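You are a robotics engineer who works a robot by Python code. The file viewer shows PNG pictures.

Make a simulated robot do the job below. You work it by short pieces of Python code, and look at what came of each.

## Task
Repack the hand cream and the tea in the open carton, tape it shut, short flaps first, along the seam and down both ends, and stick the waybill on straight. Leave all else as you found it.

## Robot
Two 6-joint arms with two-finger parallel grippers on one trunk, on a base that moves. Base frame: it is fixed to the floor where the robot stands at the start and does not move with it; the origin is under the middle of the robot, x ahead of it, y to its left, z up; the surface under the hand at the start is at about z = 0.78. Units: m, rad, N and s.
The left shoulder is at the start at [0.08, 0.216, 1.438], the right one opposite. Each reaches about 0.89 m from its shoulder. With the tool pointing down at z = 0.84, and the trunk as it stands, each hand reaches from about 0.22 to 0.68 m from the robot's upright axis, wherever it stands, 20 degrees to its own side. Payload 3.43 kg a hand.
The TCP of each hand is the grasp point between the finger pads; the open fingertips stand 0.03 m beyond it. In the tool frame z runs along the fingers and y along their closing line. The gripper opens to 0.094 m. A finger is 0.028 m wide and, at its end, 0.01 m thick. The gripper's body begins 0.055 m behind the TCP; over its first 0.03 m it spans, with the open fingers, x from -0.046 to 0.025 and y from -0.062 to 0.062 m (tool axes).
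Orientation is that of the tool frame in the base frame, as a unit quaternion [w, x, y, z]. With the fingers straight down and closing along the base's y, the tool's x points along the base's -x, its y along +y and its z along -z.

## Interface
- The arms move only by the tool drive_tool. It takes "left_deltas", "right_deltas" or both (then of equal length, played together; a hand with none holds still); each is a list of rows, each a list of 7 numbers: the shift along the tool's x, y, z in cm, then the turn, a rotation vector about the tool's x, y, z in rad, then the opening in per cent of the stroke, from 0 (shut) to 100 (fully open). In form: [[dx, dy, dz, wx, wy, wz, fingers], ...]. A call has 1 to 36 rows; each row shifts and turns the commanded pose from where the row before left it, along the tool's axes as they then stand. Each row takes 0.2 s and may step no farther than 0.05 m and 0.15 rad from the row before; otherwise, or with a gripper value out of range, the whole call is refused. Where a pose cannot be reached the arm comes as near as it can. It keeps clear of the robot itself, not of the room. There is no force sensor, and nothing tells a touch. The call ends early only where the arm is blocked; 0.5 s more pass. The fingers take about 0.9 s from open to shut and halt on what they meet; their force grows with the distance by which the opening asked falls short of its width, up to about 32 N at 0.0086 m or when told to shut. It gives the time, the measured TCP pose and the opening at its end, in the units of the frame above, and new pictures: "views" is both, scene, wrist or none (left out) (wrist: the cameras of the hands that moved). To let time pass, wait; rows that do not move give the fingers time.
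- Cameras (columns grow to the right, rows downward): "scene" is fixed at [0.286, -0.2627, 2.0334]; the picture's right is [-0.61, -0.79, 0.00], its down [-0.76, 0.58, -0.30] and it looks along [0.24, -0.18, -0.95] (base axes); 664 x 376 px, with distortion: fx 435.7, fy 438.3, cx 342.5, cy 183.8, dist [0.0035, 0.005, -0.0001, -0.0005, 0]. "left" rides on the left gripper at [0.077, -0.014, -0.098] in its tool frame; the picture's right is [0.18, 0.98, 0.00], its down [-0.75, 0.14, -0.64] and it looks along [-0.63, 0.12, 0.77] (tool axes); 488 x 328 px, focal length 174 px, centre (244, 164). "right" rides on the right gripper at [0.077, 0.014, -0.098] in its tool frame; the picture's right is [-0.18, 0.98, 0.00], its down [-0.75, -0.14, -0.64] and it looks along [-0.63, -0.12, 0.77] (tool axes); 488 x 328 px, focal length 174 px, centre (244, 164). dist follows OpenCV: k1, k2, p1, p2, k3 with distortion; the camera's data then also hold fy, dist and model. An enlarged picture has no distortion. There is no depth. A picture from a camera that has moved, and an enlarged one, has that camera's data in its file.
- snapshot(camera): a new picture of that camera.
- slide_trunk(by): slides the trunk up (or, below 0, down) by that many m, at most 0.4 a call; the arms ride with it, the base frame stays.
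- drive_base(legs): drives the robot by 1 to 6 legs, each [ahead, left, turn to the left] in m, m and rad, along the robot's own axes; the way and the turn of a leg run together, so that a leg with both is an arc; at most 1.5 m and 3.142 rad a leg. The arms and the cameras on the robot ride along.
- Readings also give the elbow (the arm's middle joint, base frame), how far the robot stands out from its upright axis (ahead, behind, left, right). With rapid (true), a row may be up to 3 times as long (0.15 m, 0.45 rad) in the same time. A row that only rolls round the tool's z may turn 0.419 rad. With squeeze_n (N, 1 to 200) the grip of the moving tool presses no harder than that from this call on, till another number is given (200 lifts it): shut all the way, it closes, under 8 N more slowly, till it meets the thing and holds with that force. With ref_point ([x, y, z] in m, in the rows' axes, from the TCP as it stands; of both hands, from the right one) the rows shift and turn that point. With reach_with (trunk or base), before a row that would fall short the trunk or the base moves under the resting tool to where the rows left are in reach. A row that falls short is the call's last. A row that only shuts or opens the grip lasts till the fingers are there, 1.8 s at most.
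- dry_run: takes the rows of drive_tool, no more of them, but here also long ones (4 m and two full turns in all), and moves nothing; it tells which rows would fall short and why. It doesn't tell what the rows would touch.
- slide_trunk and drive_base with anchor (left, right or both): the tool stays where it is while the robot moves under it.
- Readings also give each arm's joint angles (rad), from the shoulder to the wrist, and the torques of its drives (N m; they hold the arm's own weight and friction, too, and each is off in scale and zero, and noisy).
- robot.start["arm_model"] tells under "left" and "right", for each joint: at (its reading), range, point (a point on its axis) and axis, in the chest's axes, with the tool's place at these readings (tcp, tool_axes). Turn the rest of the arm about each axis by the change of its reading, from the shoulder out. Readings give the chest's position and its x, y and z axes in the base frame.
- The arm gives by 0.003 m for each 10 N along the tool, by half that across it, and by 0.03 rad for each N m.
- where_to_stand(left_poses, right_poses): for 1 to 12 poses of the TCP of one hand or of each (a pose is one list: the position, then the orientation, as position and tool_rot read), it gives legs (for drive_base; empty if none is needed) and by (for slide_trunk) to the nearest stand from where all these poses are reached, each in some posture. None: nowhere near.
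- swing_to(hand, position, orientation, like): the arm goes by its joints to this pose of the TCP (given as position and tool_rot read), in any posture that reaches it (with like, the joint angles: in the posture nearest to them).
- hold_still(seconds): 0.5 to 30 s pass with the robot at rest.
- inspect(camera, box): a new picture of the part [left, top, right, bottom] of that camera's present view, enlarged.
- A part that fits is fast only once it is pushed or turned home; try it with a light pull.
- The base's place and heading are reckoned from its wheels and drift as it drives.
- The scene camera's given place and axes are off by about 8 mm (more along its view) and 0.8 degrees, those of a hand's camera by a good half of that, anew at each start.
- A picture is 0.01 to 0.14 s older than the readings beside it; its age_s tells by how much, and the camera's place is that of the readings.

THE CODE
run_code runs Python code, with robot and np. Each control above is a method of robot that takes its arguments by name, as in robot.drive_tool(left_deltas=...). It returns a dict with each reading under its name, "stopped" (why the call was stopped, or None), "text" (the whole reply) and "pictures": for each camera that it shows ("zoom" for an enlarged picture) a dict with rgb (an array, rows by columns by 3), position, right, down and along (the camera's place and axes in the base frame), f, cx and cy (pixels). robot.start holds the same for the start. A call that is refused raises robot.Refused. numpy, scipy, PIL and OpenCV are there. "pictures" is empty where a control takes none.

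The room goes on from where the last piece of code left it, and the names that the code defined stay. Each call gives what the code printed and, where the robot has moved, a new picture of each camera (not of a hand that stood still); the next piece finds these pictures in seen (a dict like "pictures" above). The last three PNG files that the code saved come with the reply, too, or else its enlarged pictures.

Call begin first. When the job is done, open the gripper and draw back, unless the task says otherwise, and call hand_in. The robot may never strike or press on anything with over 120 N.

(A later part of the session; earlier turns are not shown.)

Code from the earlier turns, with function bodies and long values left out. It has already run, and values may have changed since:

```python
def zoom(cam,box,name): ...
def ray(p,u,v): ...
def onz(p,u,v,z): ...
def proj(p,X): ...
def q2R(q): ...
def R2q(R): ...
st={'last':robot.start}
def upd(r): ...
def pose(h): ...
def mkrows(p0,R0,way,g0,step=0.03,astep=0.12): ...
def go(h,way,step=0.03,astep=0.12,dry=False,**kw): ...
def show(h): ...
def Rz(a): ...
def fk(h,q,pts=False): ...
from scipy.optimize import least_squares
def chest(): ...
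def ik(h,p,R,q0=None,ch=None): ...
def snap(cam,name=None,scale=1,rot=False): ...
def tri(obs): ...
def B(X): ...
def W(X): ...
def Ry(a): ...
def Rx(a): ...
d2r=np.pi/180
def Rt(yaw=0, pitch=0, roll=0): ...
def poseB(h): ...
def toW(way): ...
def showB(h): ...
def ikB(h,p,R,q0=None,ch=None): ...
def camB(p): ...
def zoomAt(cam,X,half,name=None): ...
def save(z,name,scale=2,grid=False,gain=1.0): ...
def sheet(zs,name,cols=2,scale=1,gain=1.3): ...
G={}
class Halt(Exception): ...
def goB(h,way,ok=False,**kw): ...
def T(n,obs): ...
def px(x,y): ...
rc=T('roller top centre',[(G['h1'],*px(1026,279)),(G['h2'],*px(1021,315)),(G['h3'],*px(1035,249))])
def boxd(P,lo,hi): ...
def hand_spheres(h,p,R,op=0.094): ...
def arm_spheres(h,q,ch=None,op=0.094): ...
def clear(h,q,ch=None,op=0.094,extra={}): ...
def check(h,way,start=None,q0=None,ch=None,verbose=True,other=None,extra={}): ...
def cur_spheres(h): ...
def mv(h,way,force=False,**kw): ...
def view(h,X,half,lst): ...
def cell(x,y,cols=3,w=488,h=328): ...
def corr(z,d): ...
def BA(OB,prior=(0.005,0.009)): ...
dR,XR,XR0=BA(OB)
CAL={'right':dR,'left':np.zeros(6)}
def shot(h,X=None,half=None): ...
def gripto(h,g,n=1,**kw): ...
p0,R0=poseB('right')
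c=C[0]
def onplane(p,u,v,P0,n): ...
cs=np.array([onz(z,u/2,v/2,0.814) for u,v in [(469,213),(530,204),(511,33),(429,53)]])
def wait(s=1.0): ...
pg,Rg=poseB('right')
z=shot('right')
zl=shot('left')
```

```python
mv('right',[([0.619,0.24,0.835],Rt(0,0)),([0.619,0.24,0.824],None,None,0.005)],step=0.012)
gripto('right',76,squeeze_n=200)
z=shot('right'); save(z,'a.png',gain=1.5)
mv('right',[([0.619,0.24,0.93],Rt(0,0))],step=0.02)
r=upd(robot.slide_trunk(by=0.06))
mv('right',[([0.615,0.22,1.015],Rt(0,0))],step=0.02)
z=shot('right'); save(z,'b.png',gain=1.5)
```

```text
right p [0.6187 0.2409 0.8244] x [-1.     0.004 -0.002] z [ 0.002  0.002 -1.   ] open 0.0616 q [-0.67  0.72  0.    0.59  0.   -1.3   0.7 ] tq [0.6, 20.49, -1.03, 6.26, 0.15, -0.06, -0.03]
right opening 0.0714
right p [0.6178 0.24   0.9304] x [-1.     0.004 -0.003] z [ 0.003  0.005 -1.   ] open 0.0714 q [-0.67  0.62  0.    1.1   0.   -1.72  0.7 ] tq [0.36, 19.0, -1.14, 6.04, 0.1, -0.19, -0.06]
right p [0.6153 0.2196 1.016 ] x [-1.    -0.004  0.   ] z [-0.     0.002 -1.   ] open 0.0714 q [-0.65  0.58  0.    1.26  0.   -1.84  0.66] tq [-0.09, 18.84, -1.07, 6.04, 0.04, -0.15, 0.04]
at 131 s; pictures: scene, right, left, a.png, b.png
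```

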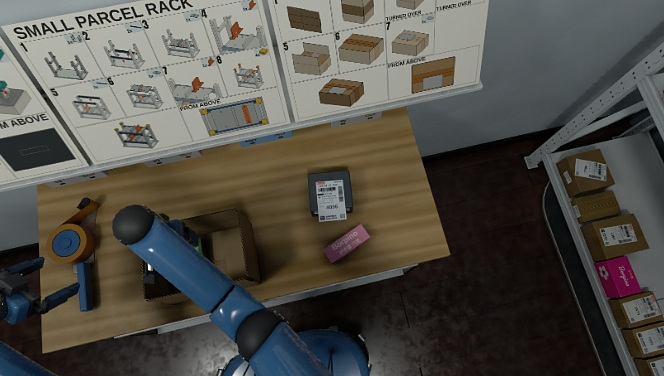

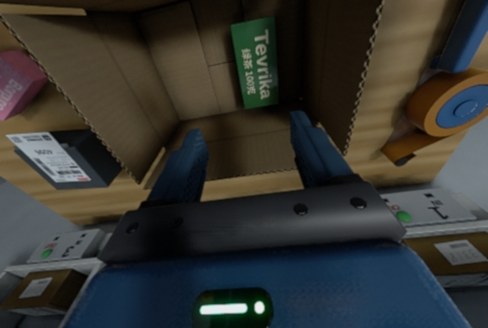

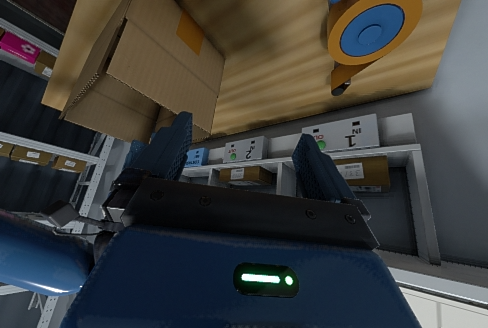

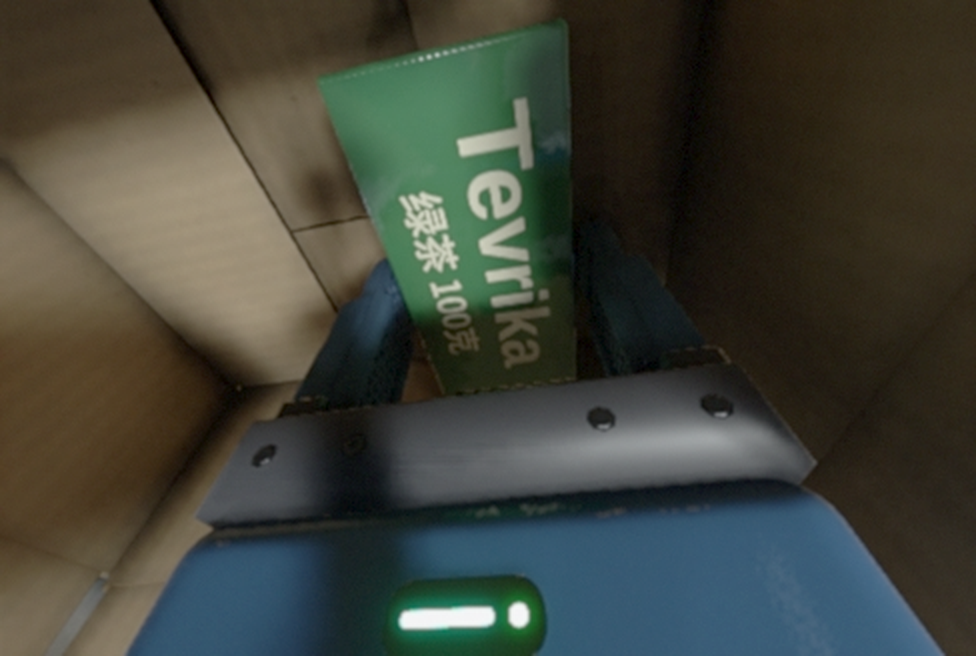

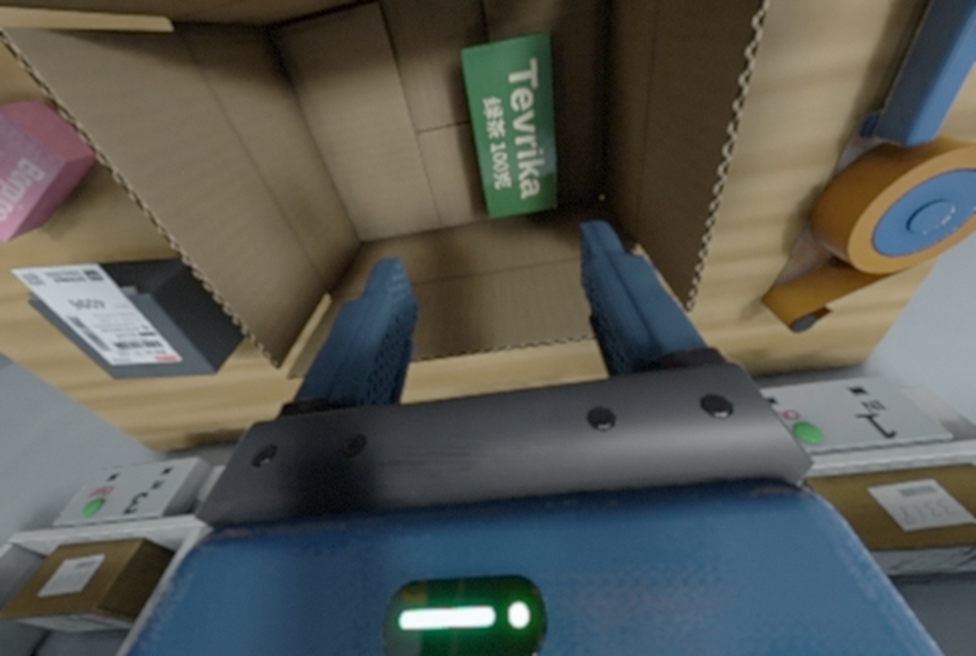

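```python
R=Rt(112.8,0); ce=np.array([0.5584,-0.1835,0.814]); tg=ce-0.017*R[:,0]
mv('right',[([0.635,-0.03,1.013],Rt(20,0)),([0.60,-0.12,0.98],Rt(60,0)),([tg[0],tg[1],0.94],R,70),([tg[0],tg[1],0.90],R,70)],step=0.035)
z=shot('right'); save(z,'a.png')
print([(proj(z,XR[k])*2).round(0) for k in['crRF','crRN','crLF','labNR','labNL']])
```

```text
right p [ 0.5534 -0.169   0.9026] x [ 0.388 -0.922  0.004] z [ 0.003 -0.003 -1.   ] open 0.0658 q [ 0.15  0.04  0.    1.68 -0.   -1.72 -2.1 ] tq [-0.05, 9.33, -1.08, 6.87, 0.03, -0.25, 0.03]
[array([409.,  37.]), array([518.,  12.]), array([472., 296.]), array([349., 158.]), array([335., 310.])]
at 137 s; pictures: scene, right, a.png
```

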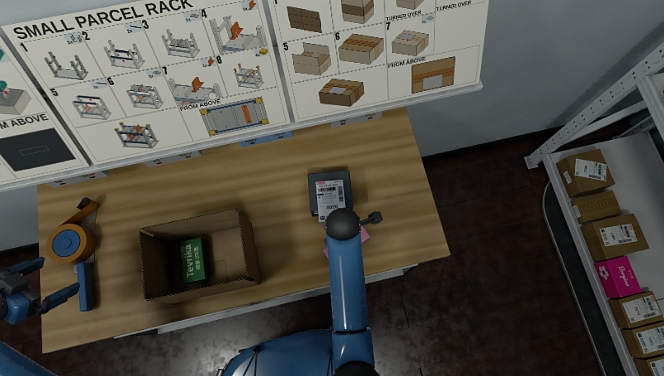

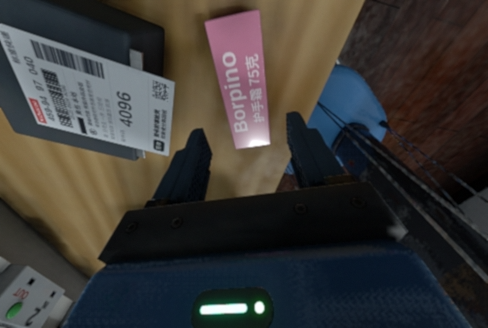

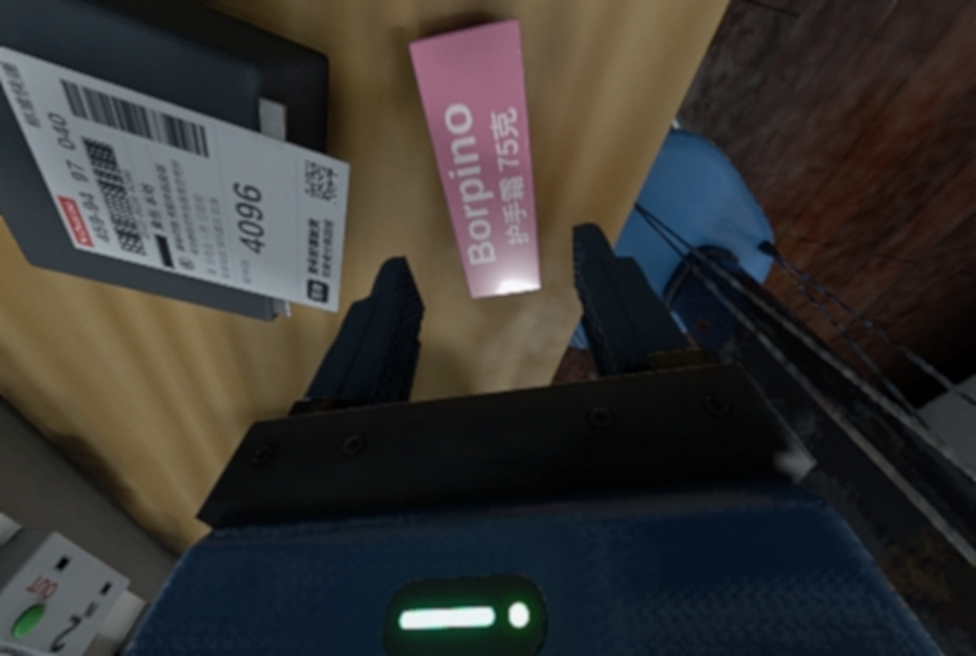

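```python
mv('right',[([tg[0],tg[1],0.84],R,68),([tg[0],tg[1],0.815],R,68,0.012)],step=0.02)
gripto('right',0,squeeze_n=22)
for i in range(2): print(wait(1)['right_opening'])
pg,Rg=poseB('right')
mv('right',[([pg[0],pg[1],0.83],None,0,0.005),([pg[0]-0.005,pg[1],0.87],None,0,0.012)])
print(wait(0.5)['right_opening'])
```

```text
right p [ 0.5495 -0.1669  0.8129] x [ 0.388 -0.922  0.001] z [-0.003 -0.003 -1.   ] open 0.0644 q [ 0.15  0.06  0.    1.39 -0.   -1.44 -2.1 ] tq [-0.01, 10.28, -0.99, 6.21, 0.03, -0.02, -0.02]
right opening 0.0495
0.0494
0.0494
right p [ 0.5437 -0.1676  0.8713] x [ 0.388 -0.922  0.001] z [-0.003 -0.003 -1.   ] open 0.0494 q [ 0.15  0.02  0.    1.61 -0.   -1.63 -2.1 ] tq [0.39, 10.17, -0.94, 6.28, 0.09, -0.12, -0.08]
0.0494
at 145 s; pictures: scene, right
```

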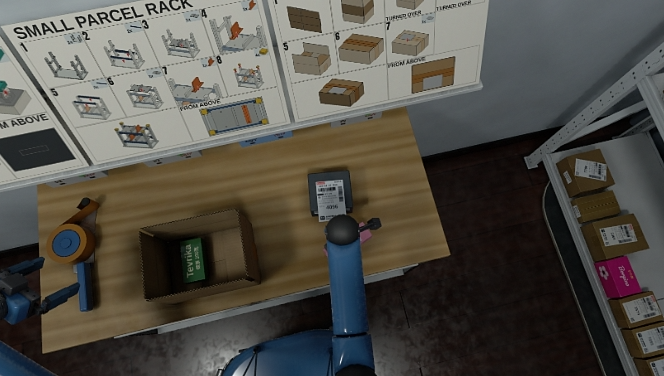

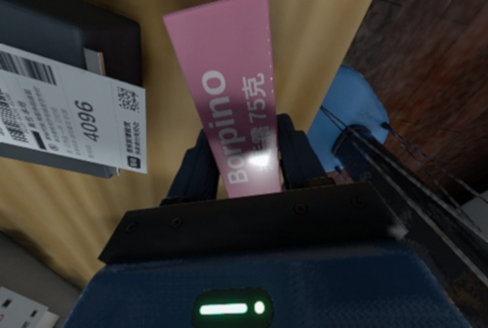

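```python
mv('right',[([0.545,-0.167,0.94],None),([0.60,-0.12,0.98],Rt(60,0)),([0.635,-0.05,1.014],Rt(20,0)),([0.618,0.155,1.018],Rt(0,0))],step=0.022,astep=0.08)
assert st['last']['right_opening']>0.048
mv('right',[([0.618,0.155,0.92],Rt(0,0))],step=0.02)
r=upd(robot.slide_trunk(by=-0.06)); showB('right')
z=shot('right'); save(z,'a.png',gain=1.5)
```

```text
right p [0.6186 0.1558 1.0188] x [-1.    -0.    -0.002] z [ 0.002  0.009 -1.   ] open 0.0494 q [-0.55  0.48  0.    1.44  0.   -1.91  0.56] tq [0.72, 16.85, -0.89, 6.9, 0.18, -0.2, -0.05]
right p [0.6162 0.1559 0.9193] x [-1.    -0.002  0.001] z [-0.001 -0.004 -1.   ] open 0.0494 q [-0.55  0.45  0.    1.17 -0.   -1.62  0.56] tq [0.59, 16.54, -0.92, 6.62, 0.12, -0.1, -0.06]
right p [0.6159 0.1551 0.8603] x [-1.    -0.002  0.001] z [-0.001 -0.004 -1.   ] open 0.0494 q [-0.55  0.45  0.    1.16 -0.   -1.62  0.56] tq [0.13, 16.97, -1.01, 6.52, 0.07, -0.09, -0.02]
at 155 s; pictures: scene, right, left, a.png
```

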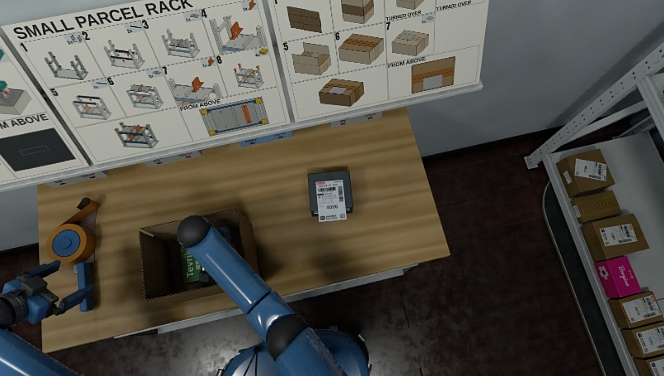

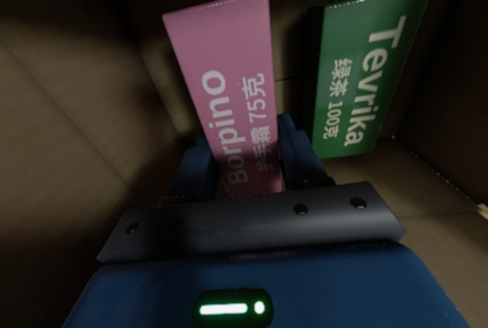

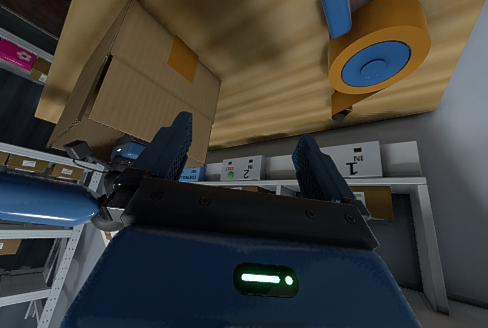

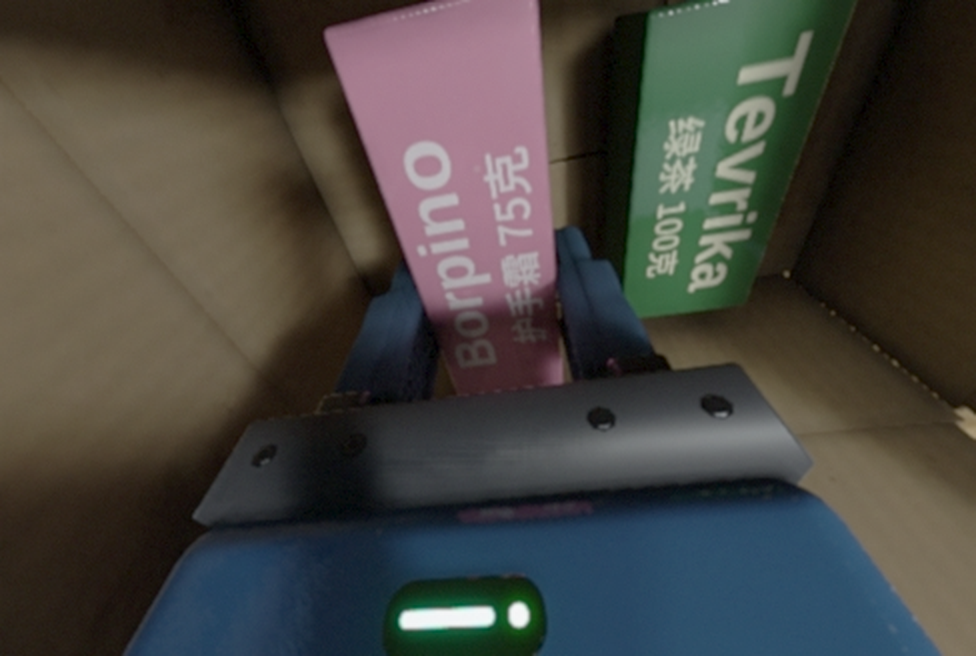

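```python
mv('right',[([0.618,0.155,0.835],Rt(0,0)),([0.618,0.155,0.8225],None,None,0.005)],step=0.012)
gripto('right',63,squeeze_n=200)
mv('right',[([0.618,0.155,0.93],Rt(0,0))],step=0.02)
r=upd(robot.slide_trunk(by=0.06))
mv('right',[([0.618,0.16,1.015],Rt(0,0)),([0.60,0.19,1.03],Rt(0,4),100)],step=0.02)
C=[shot('right')]; save(C[0],'b.png',gain=1.5)
```

```text
right p [0.6184 0.1549 0.8226] x [-1.    -0.002  0.003] z [-0.003 -0.005 -1.   ] open 0.0494 q [-0.55  0.48  0.    1.   -0.   -1.48  0.56] tq [0.1, 17.41, -0.91, 6.83, 0.06, -0.15, -0.02]
right opening 0.0595
right p [0.6171 0.1548 0.9304] x [-1.    -0.004 -0.003] z [ 0.003  0.007 -1.   ] open 0.0595 q [-0.55  0.46  0.    1.37  0.   -1.83  0.56] tq [0.34, 16.84, -1.2, 6.35, 0.1, -0.23, -0.02]
right p [0.6002 0.1921 1.0308] x [-0.997 -0.002 -0.074] z [ 0.074 -0.    -0.997] open 0.0938 q [-0.64  0.47  0.    1.48 -0.05 -1.9   0.64] tq [0.63, 17.27, -0.96, 6.16, 0.18, -0.14, -0.07]
at 162 s; pictures: scene, right, left, b.png
```

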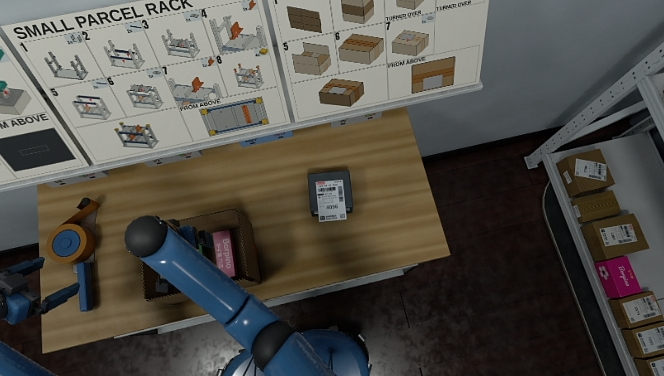

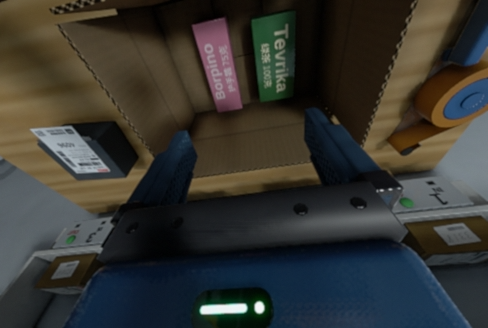

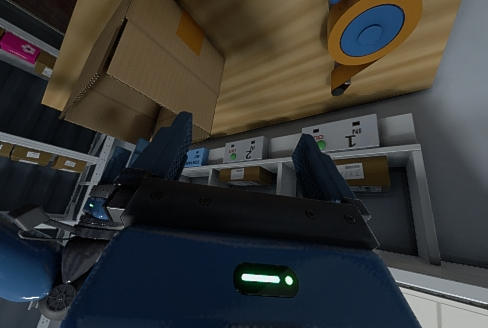

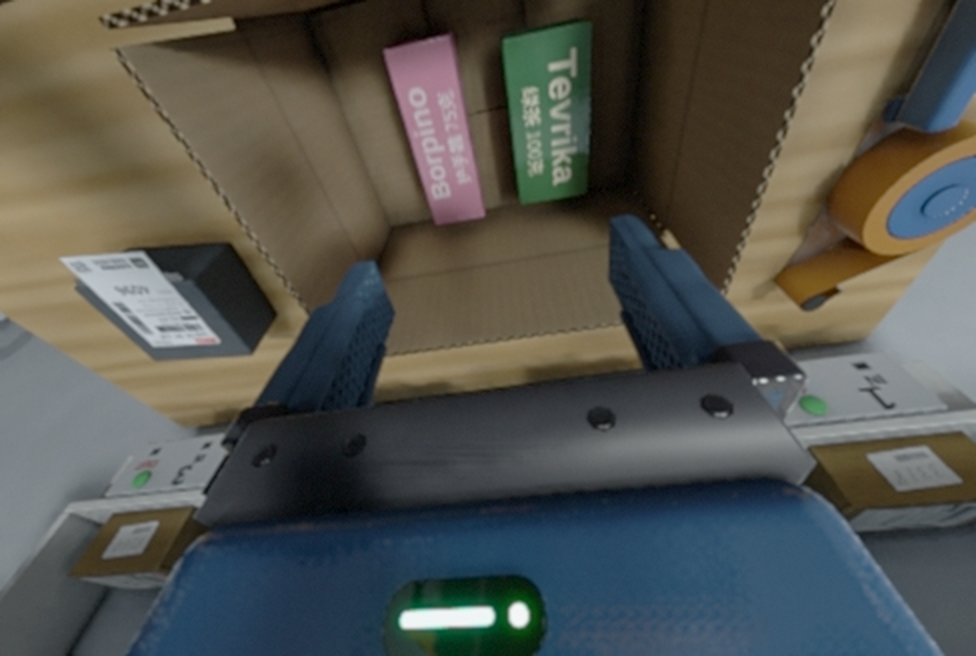

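```python
mv('right',[([0.62,-0.02,1.03],Rt(20,10)),([0.58,-0.08,1.0],Rt(45,20))],step=0.04)
LV=[]
tg=[0.68,0.54,0.81]
for p,R,h in [([0.62,0.53,0.97],Rt(0,0),150),([0.64,0.47,0.95],Rt(55,0),170),([0.64,0.58,0.95],Rt(-60,10),170),([0.52,0.54,0.93],Rt(0,20),130),([0.66,0.58,0.93],Rt(-110,5),200),([0.58,0.46,0.93],Rt(20,10),150)]:
    mv('left',[(p,R)],step=0.04); view('left',tg,h,LV)
sheet(LV[:2],'a.png',cols=2,scale=1.5);sheet(LV[2:4],'b.png',cols=2,scale=1.5);sheet(LV[4:],'c.png',cols=2,scale=1.5)
```

```text
right p [ 0.5786 -0.0829  1.0012] x [-0.668 -0.663 -0.339] z [ 0.245  0.234 -0.941] open 0.0938 q [ 0.06  0.    0.    2.    0.25 -1.75 -0.74] tq [-0.12, 9.6, -1.04, 6.2, 0.25, 0.1, 0.01]
left p [0.6208 0.5275 0.972 ] x [-1.     0.002  0.002] z [-0.002 -0.    -1.   ] open 0.0939 q [ 0.44  0.4   0.    1.41  0.   -1.81 -0.45] tq [-0.31, 17.93, -0.76, 5.47, -0.03, -0.1, -0.13]
left p [0.6389 0.4731 0.9489] x [-0.575 -0.818  0.   ] z [ 0.  0. -1.] open 0.0939 q [ 0.31  0.38  0.    1.37 -0.   -1.75  0.62] tq [-0.06, 17.87, -0.75, 5.65, -0.04, -0.16, -0.09]
left p [0.6396 0.5781 0.9505] x [-0.493  0.851 -0.18 ] z [ 0.09  -0.156 -0.984] open 0.0939 q [ 0.57  0.53  0.    1.13  0.18 -1.67 -1.62] tq [-0.54, 20.72, -0.78, 5.67, 0.02, -0.07, -0.03]
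left p [0.5222 0.5391 0.9298] x [-0.94   0.003 -0.341] z [ 0.341  0.005 -0.94 ] open 0.0939 q [ 0.67 -0.    0.    1.78  0.22 -1.5  -0.68] tq [-0.15, 11.47, -0.52, 5.66, 0.18, 0.29, -0.14]
left p [0.6585 0.5793 0.9287] x [ 0.338  0.937 -0.091] z [-0.032 -0.085 -0.996] open 0.0939 q [ 0.51  0.65  0.    0.86  0.06 -1.58 -2.45] tq [-0.18, 21.9, -0.9, 5.42, -0.06, -0.27, -0.01]
left p [0.5798 0.4622 0.9287] x [-0.927 -0.333 -0.175] z [ 0.164  0.063 -0.984] open 0.0939 q [ 0.34  0.1   0.    1.68 -0.   -1.61 -0.01] tq [0.11, 14.16, -0.72, 5.19, -0.03, 0.05, -0.13]
at 184 s; pictures: scene, right, left, a.png, b.png, c.png
```

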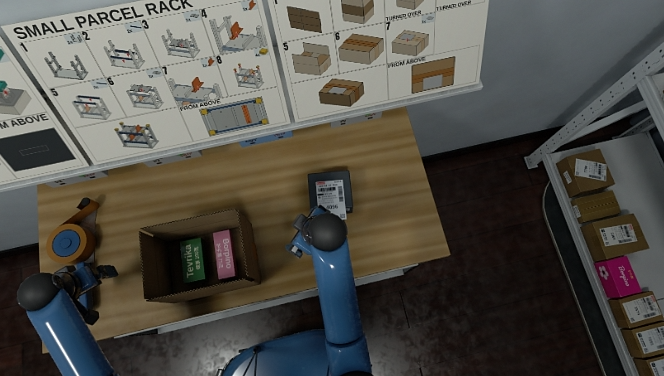

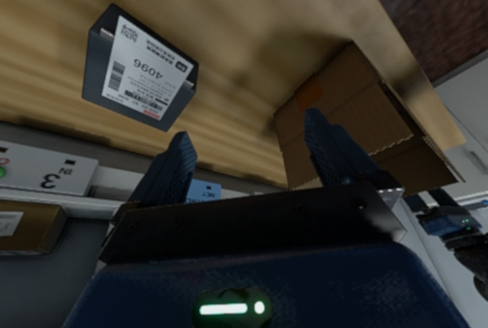

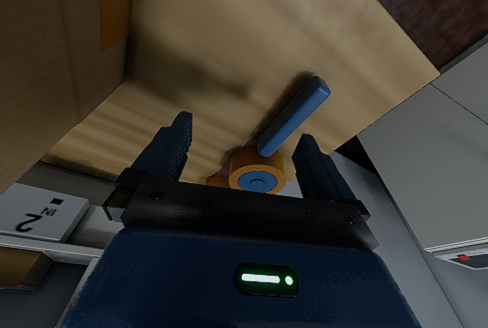

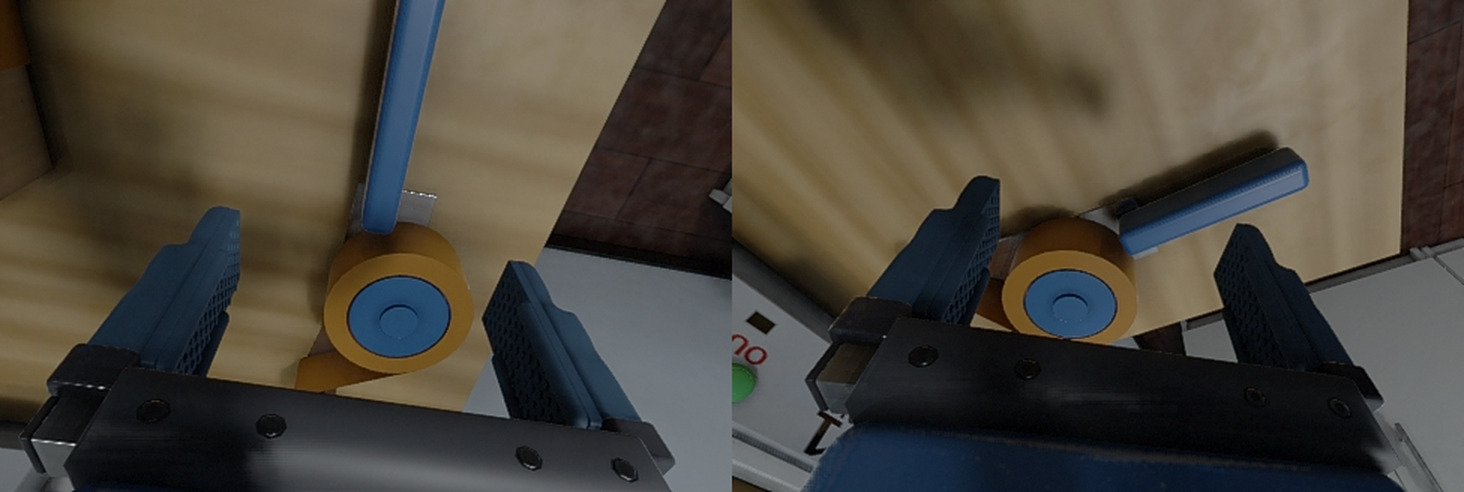

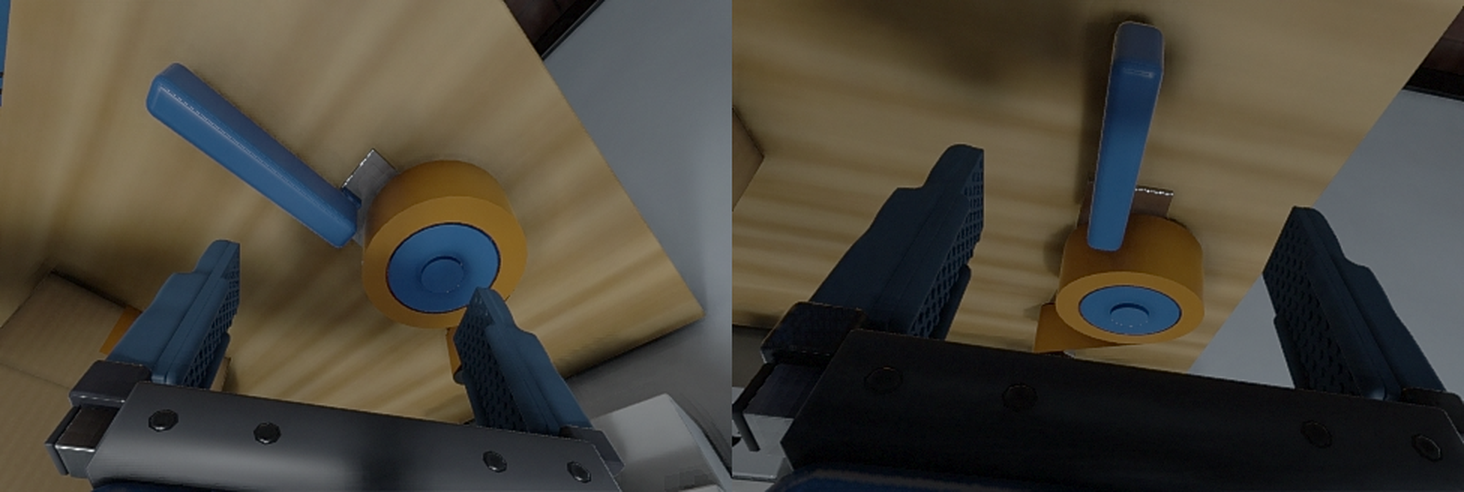

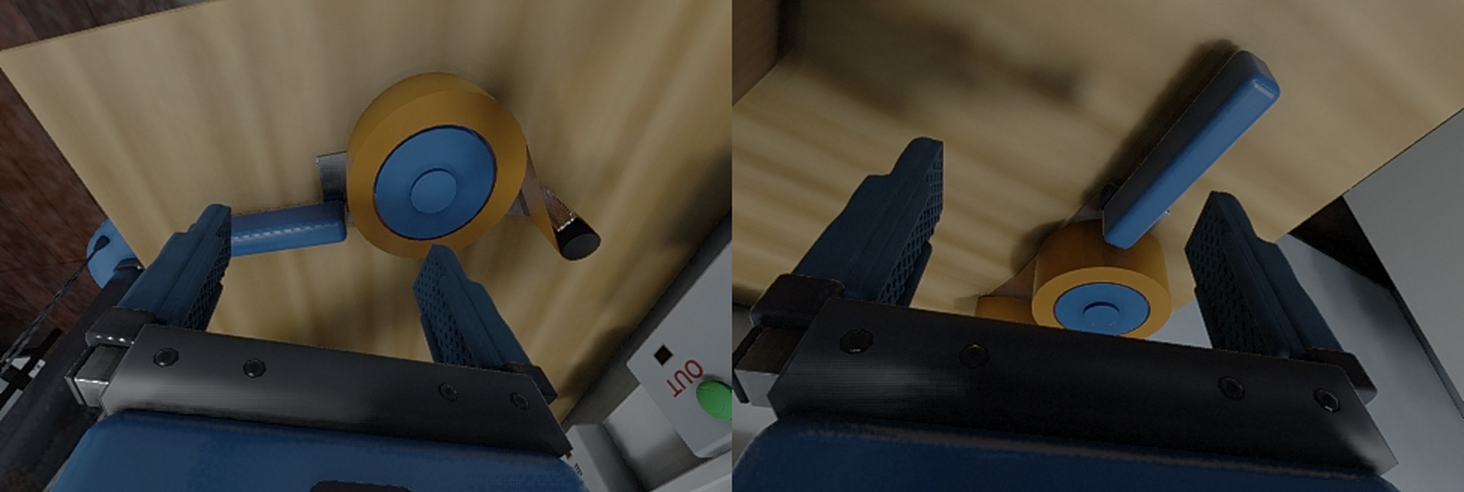

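```python
def o2(i,x,y): return (LV[i],(x/1.5)%488,y/1.5)
OL={'hub':[o2(0,398,322),o2(1,1070,310),o2(2,442,276),o2(3,1130,317),o2(4,434,191),o2(5,1101,317)],
'plate':[o2(0,437,195),o2(2,373,150),o2(3,1174,192),o2(4,316,156),o2(5,1169,212)],
'cartFL':[o2(0,52,168),o2(2,52,270),o2(3,764,157),o2(5,777,63)],
'benchBL':[o2(2,703,316)],
'hrear':[o2(1,1304,175),o2(2,155,98),o2(3,1137,72),o2(5,1266,88)],
'hfront':[o2(0,378,230),o2(1,1126,244),o2(2,345,238),o2(3,1104,248),o2(4,343,230),o2(5,1117,243)],
'roller':[o2(4,581,246)]}
OL={k:v for k,v in OL.items() if len(v)>1}
dL,XL,XL0=BA(OL)
for n in XL: print(n,XL[n].round(4),XL0[n].round(4),[(proj(corr(z,dL),XL[n])-[u,v]).round(1).tolist() for z,u,v in OL[n]])
print('roller',onz(corr(LV[4],dL),581/1.5,246/1.5,XL['hub'][2]-0.0036))
z=corr(LV[3],dL)
for y,xl,xr in[(75,1112,1162),(160,1100,1143),(235,1089,1124)]:
    print(onz(z,xl/1.5-488,y/1.5,0.822).round(4),onz(z,xr/1.5-488,y/1.5,0.822).round(4))
print('rear bottom',onplane(z,1140/1.5-488,24/1.5,XL['hrear']+[-0.002,0,0],[1,0,0]))
```

```text
rms before 20.060200281117844 after 18.630223967695137 d [-0.0015  0.0033 -0.0106 -0.0029 -0.0011 -0.0004]
sd [0.0019 0.0027 0.0041 0.0067 0.007  0.006 ]
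hub [0.7211 0.5682 0.8408] [0.7195 0.5681 0.8365] [[-0.2, 0.6], [-0.1, 0.0], [0.1, 0.1], [-0.1, -0.5], [0.1, 0.2], [1.6, -0.5]]
plate [0.6466 0.5804 0.7853] [0.6475 0.5803 0.7821] [[-1.9, 0.4], [-0.2, -0.4], [-0.9, 0.3], [0.0, -0.3], [1.3, 0.2]]
cartFL [0.6751 0.3186 0.785 ] [0.5748 0.4053 0.8859] [[-0.5, -0.7], [118.7, 57.1], [-0.2, -0.3], [0.8, -0.0]]
hrear [0.5358 0.5376 0.8256] [0.5392 0.5382 0.8216] [[-0.4, -0.3], [0.1, 0.2], [-0.3, -0.4], [0.9, 0.4]]
hfront [0.6604 0.5397 0.826 ] [0.6605 0.5407 0.8221] [[-2.0, -0.3], [-0.2, 0.9], [0.9, 0.4], [-0.5, -1.2], [-0.5, -0.1], [0.7, 0.1]]
roller [0.82848796 0.50806097 0.83720006]
[0.5423 0.5281 0.822 ] [0.5378 0.5486 0.822 ]
[0.5918 0.529  0.822 ] [0.5869 0.5503 0.822 ]
[0.6565 0.53   0.822 ] [0.6511 0.5512 0.822 ]
rear bottom [0.53381092 0.53722436 0.7960659 ]
at 184 s; pictures: none, as the robot has not moved
```

```python
OL['cartFL'].pop(1)
dL,XL,XL0=BA(OL)
print({n:XL[n].round(4) for n in XL})
def BA2(OB,fix,prior=(0.005,0.009)):
    names=list(OB); X0=[tri(OB[n])[0] for n in names]
    def f(x):
        d=x[:6];X=x[6:].reshape(-1,3);res=[]
        for n,P in zip(names,X):
            for z,u,v in OB[n]: res+=list((proj(corr(z,d),P)-[u,v])/z['f']/0.004)
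            if n in fix: res+=list(np.nan_to_num((P-np.array(fix[n]))/0.0015))
        return np.r_[res,d[:3]/prior[0],d[3:]/prior[1]]
    s=least_squares(f,np.r_[np.zeros(6),np.ravel(X0)],loss='soft_l1')
    print('after',np.sqrt(np.mean(s.fun[:-6]**2)),'d',s.x[:6].round(4))
    return s.x[:6],dict(zip(names,s.x[6:].reshape(-1,3)))
dL,XL=BA2(OL,{'cartFL':[np.nan,np.nan,0.7805]})
print({n:XL[n].round(4) for n in XL})
CAL['left']=dL
Gc={k:corr(v,dL) for k,v in G.items()}
rc=T('roller top centre',[(Gc['h1'],*px(1026,279)),(Gc['h2'],*px(1021,315)),(Gc['h3'],*px(1035,249))])
bt=T('blade tip top',[(Gc['h1'],*px(1142,257)),(Gc['h2'],*px(1121,256)),(Gc['h3'],*px(1166,293))])
bb=T('blade base top',[(Gc['h1'],*px(1107,223)),(Gc['h2'],*px(1073,236)),(Gc['h3'],*px(1159,246))])
hub=T('hub top',[(Gc['w1'],418/1.5,160/1.5),(Gc['w2'],396/1.5,141/1.5),(Gc['w3'],425/1.5,210/1.5)])
pc=T('plate corner',[(Gc['w1'],446/1.5,64/1.5),(Gc['w2'],399/1.5,27/1.5),(Gc['w3'],486/1.5,148/1.5)])
print('roller',onz(corr(LV[4],dL),581/1.5,246/1.5,rc[2]))
```

```text
rms before 1.4425011632257227 after 0.5625320399359297 d [-0.0013  0.0043 -0.0107  0.     -0.002  -0.0022]
sd [0.0019 0.0027 0.0041 0.0064 0.0071 0.0061]
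{'hub': array([0.7211, 0.5682, 0.841 ]), 'plate': array([0.6464, 0.5803, 0.7854]), 'cartFL': array([0.6767, 0.3174, 0.7843]), 'hrear': array([0.5358, 0.5374, 0.8261]), 'hfront': array([0.6603, 0.5396, 0.8263])}
after 0.5960980499797104 d [-0.0015  0.0031 -0.0086  0.0006 -0.0017 -0.0001]
{'hub': array([0.7209, 0.5679, 0.8393]), 'plate': array([0.6465, 0.5801, 0.784 ]), 'cartFL': array([0.6773, 0.3173, 0.7811]), 'hrear': array([0.5363, 0.5374, 0.8246]), 'hfront': array([0.6604, 0.5395, 0.8246])}
Traceback (most recent call last):
  File "code44", line 19, in <module>
    rc=T('roller top centre',[(Gc['h1'],*px(1026,279)),(Gc['h2'],*px(1021,315)),(Gc['h3'],*px(1035,249))])
                                         ~~^^^^^^^^^^
  File "code15", line 10, in px
    def px(x,y): return (x/s-488,y/s)
                         ~^~
TypeError: unsupported operand type(s) for /: 'int' and 'dict'
at 184 s; pictures: none, as the robot has not moved
```

```python
def px(x,y): return (x/1.5-488,y/1.5)
rc=T('roller top centre',[(Gc['h1'],*px(1026,279)),(Gc['h2'],*px(1021,315)),(Gc['h3'],*px(1035,249))])
bt=T('blade tip top',[(Gc['h1'],*px(1142,257)),(Gc['h2'],*px(1121,256)),(Gc['h3'],*px(1166,293))])
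bb=T('blade base top',[(Gc['h1'],*px(1107,223)),(Gc['h2'],*px(1073,236)),(Gc['h3'],*px(1159,246))])
hub=T('hub top',[(Gc['w1'],418/1.5,160/1.5),(Gc['w2'],396/1.5,141/1.5),(Gc['w3'],425/1.5,210/1.5)])
pc=T('plate corner',[(Gc['w1'],446/1.5,64/1.5),(Gc['w2'],399/1.5,27/1.5),(Gc['w3'],486/1.5,148/1.5)])
print('roller',onz(corr(LV[4],dL),581/1.5,246/1.5,XL['hub'][2]-(hub[2]-rc[2])))
mv('left',[([0.62,0.50,0.95],Rt(0,5)),([0.70,0.53,0.91],Rt(-20,10))],step=0.03)
g4=shot('left',[0.825,0.52,0.81],40); g5=shot('left'); sheet([g5,g4],'a.png',scale=1.5,gain=1.5)
mv('left',[([0.70,0.62,0.91],Rt(-50,15))],step=0.03)
g6=shot('left',[0.825,0.52,0.81],40); g7=shot('left'); sheet([g7,g6],'b.png',scale=1.5,gain=1.5)
```

```text
roller top centre [0.8266 0.5091 0.8385] [0.0009, 0.0006, 0.0003]
blade tip top [0.8149 0.5347 0.8383] [0.0002, 0.0002, 0.0004]
blade base top [0.8069 0.5252 0.8388] [0.0003, 0.0001, 0.0003]
hub top [0.721  0.5665 0.8418] [0.0007, 0.0005, 0.001]
plate corner [0.6484 0.5805 0.787 ] [0.0014, 0.0007, 0.0007]
roller [0.82756322 0.50811102 0.83600445]
left p [0.7004 0.5293 0.9132] x [-0.926  0.335 -0.172] z [ 0.162 -0.059 -0.985] open 0.0939 q [ 0.42  0.56  0.    0.95  0.13 -1.39 -0.8 ] tq [-0.65, 20.67, -0.64, 5.63, -0.03, 0.0, -0.05]
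REFUSED by me 0.0077 0.18 {'shelf': 0.06392908833097194, 'rack': 0.10809471795571014, 'bench': 0.09915835061582456, 'other': 0.3013050530263935} [ 0.6   0.94  0.    0.22  0.29 -1.14 -1.61]
Traceback (most recent call last):
  File "code45", line 10, in <module>
    mv('left',[([0.70,0.62,0.91],Rt(-50,15))],step=0.03)
    ~~^^^^^^^^^^^^^^^^^^^^^^^^^^^^^^^^^^^^^^^^^^^^^^^^^^
  File "code17", line 48, in mv
    print('REFUSED by me',round(err,4),round(mar,2),mn,q.round(2)); raise Halt('precheck')
                                                                    ^^^^^^^^^^^^^^^^^^^^^^
Halt: precheck
at 186 s; pictures: scene, left, a.png
```

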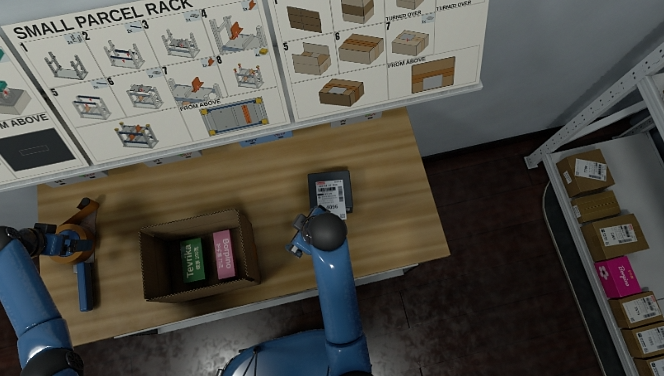

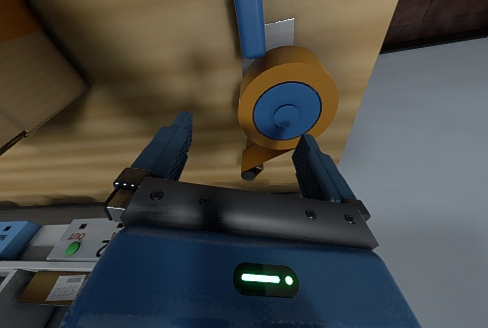

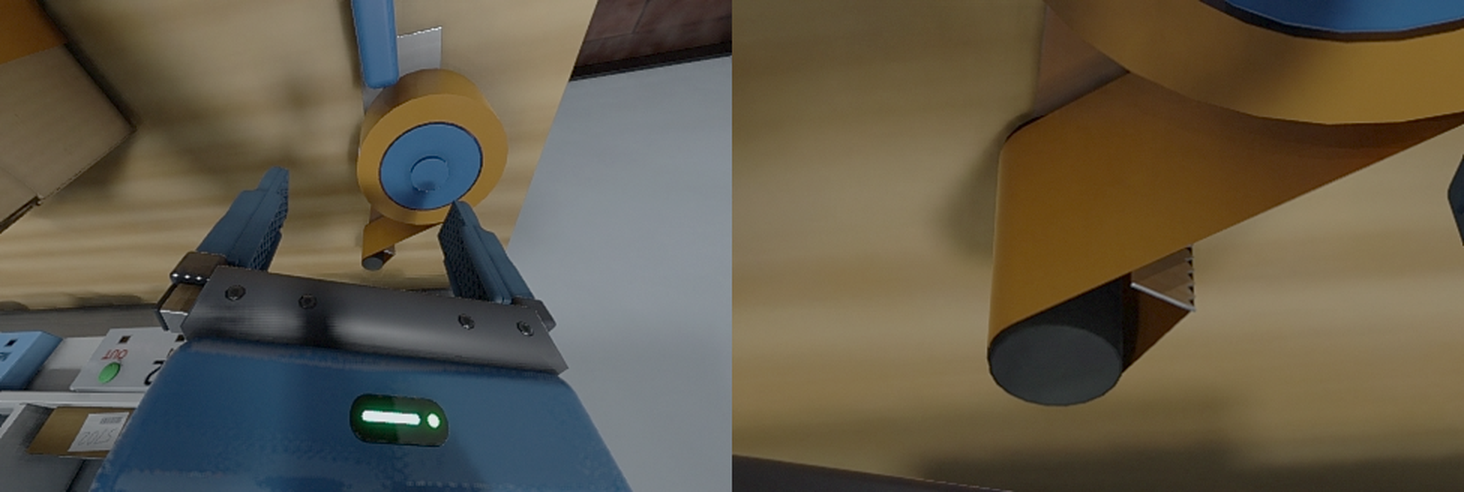

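```python
mv('left',[([0.62,0.52,0.98],Rt(-20,10)),([0.60,0.46,1.03],Rt(-70,20))],step=0.04)
c=C[0]
print('R short',onz(c,118/2,49/2,0.962).round(4),onz(c,305/2,310/2,0.962).round(4),'L short',onz(c,830/2,5/2,0.962).round(4),onz(c,728/2,290/2,0.962).round(4))
print('far long',onz(c,392/2,354/2,0.962).round(4),onz(c,620/2,322/2,0.962).round(4),'near long',onz(c,103/2,21/2,0.962).round(4))
print('floor',onz(c,391/2,227/2,0.788).round(4),onz(c,634/2,190/2,0.788).round(4),onz(c,308/2,14/2,0.788).round(4))
def tipcorners(op=0.0):
    return np.array([[x,y,0.03] for x in(-0.014,0.014) for y in(-op/2-0.01,op/2+0.01)])
def flap_tcp(hinge,inward,ang,r,R,t=0.003,op=0.0):
    # ang: 90 upright, 0 shut, <0 over-bent; returns TCP with fingertip touching outer face at radius r
    a=ang*d2r; inward=np.array(inward,float); up=np.array([0,0,1.])
    e=np.cos(a)*inward+np.sin(a)*up; n=-np.sin(a)*inward+np.cos(a)*up
    cs=tipcorners(op)@R.T; cen=R[:,2]*0.03
    off=-((cs-cen)@n).min()
    return np.array(hinge)+e*r+n*(t+off)-cen
HR=[0.594,0.075,0.877]
Rf=Rt(90,20)
p0=flap_tcp(HR,[0,1,0],100,0.06,Rf); print(p0)
wayR=[(flap_tcp(HR,[0,1,0],a,0.058,Rf),Rf,0) for a in range(90,-31,-10)]
check('right',[([0.594,-0.02,0.99],Rf,0),(p0,Rf,0)]+wayR,other=cur_spheres('left'))
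mv('right',[([0.594,-0.03,0.99],Rf,0),(p0,Rf,0)])
save(shot('left'),'a.png',gain=1.3)
```

```text
REFUSED by me 0.0041 0.0 {'shelf': 0.08002479907461277, 'rack': 0.13711463257078305, 'bench': 0.11871318320392665, 'other': 0.301307625968339} [ 0.47  0.31  0.    1.68  0.39 -2.01 -1.55]
Traceback (most recent call last):
  File "code46", line 1, in <module>
    mv('left',[([0.62,0.52,0.98],Rt(-20,10)),([0.60,0.46,1.03],Rt(-70,20))],step=0.04)
    ~~^^^^^^^^^^^^^^^^^^^^^^^^^^^^^^^^^^^^^^^^^^^^^^^^^^^^^^^^^^^^^^^^^^^^^^^^^^^^^^^^
  File "code17", line 48, in mv
    print('REFUSED by me',round(err,4),round(mar,2),mn,q.round(2)); raise Halt('precheck')
                                                                    ^^^^^^^^^^^^^^^^^^^^^^
Halt: precheck
at 186 s; pictures: none, as the robot has not moved
```

```python
mv('left',[([0.62,0.52,0.98],Rt(-20,10)),([0.60,0.45,1.0],Rt(-70,22))],step=0.04)
c=C[0]
print('R short',onz(c,118/2,49/2,0.962).round(4),onz(c,305/2,310/2,0.962).round(4),'L short',onz(c,830/2,5/2,0.962).round(4),onz(c,728/2,290/2,0.962).round(4))
print('far long',onz(c,392/2,354/2,0.962).round(4),onz(c,620/2,322/2,0.962).round(4),'near long',onz(c,103/2,21/2,0.962).round(4))
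print('floor',onz(c,391/2,227/2,0.788).round(4),onz(c,634/2,190/2,0.788).round(4),onz(c,308/2,14/2,0.788).round(4))
def tipcorners(op=0.0):
    return np.array([[x,y,0.03] for x in(-0.014,0.014) for y in(-op/2-0.01,op/2+0.01)])
def flap_tcp(hinge,inward,ang,r,R,t=0.003,op=0.0):
    a=ang*d2r; inward=np.array(inward,float); up=np.array([0,0,1.])
    e=np.cos(a)*inward+np.sin(a)*up; n=-np.sin(a)*inward+np.cos(a)*up
    cs=tipcorners(op)@R.T; cen=R[:,2]*0.03
    off=-((cs-cen)@n).min()
    return np.array(hinge)+e*r+n*(t+off)-cen
HR=[0.594,0.075,0.877]
Rf=Rt(90,20)
p0=flap_tcp(HR,[0,1,0],100,0.06,Rf); print(p0)
wayR=[(flap_tcp(HR,[0,1,0],a,0.058,Rf),Rf,0) for a in range(90,-31,-10)]
check('right',[([0.594,-0.03,0.99],Rf,0),(p0,Rf,0)]+wayR,other=cur_spheres('left'))
mv('right',[([0.594,-0.03,0.99],Rf,0),(p0,Rf,0)])
save(shot('left'),'a.png',gain=1.3)
```

```text
left p [0.5996 0.4491 0.9986] x [-0.316  0.871 -0.376] z [ 0.136 -0.351 -0.927] open 0.0939 q [ 0.47  0.27  0.    1.64  0.41 -1.93 -1.57] tq [-0.74, 15.83, -0.84, 5.48, 0.31, -0.19, -0.08]
R short [0.5125 0.0715 0.962 ] [0.6389 0.0705 0.962 ] L short [0.5452 0.3194 0.962 ] [0.671  0.3219 0.962 ]
far long [0.6872 0.1075 0.962 ] [0.6857 0.261  0.962 ] near long [0.5052 0.0732 0.962 ]
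floor [0.6784 0.0763 0.788 ] [0.6844 0.3226 0.788 ] [0.5112 0.0789 0.788 ]
[0.594      0.03778823 0.96136416]
check right err 0.0000 margin 0.11 jump 0.12 {'shelf': 0.13, 'rack': 0.212, 'bench': 0.077, 'other': 0.264} qend [-0.38  0.24  0.    1.34  0.32 -1.45 -1.19]
right p [0.5962 0.0411 0.9611] x [-0.001 -0.94  -0.34 ] z [-0.001  0.34  -0.94 ] open 0.0 q [-0.2   0.18  0.    1.65  0.34 -1.75 -1.28] tq [0.26, 12.01, -1.2, 6.79, 0.51, 0.07, 0.0]
at 191 s; pictures: scene, right, left, a.png
```

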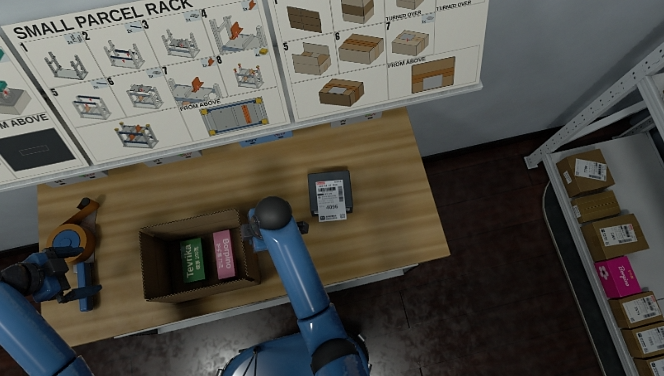

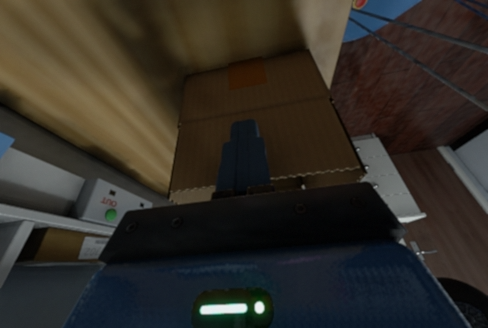

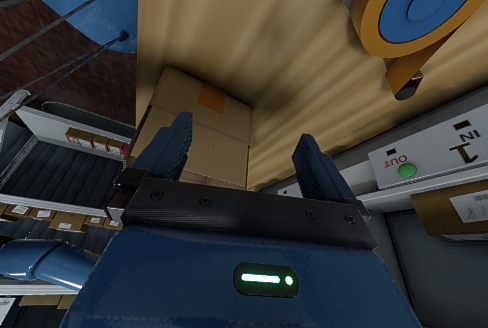

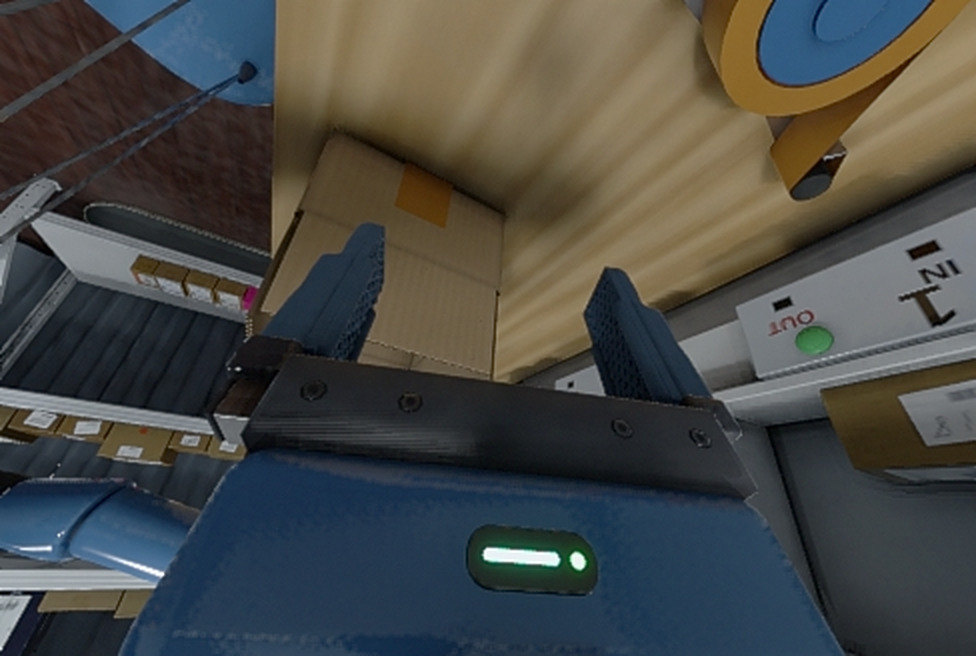

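```python
e1=shot('right',[0.594,0.073,0.86],110); save(e1,'a.png',gain=1.8)
e2=shot('left',[0.594,0.32,0.85],80); save(e2,'b.png',gain=1.3)
```

```text
at 191 s; pictures: a.png, b.png
```

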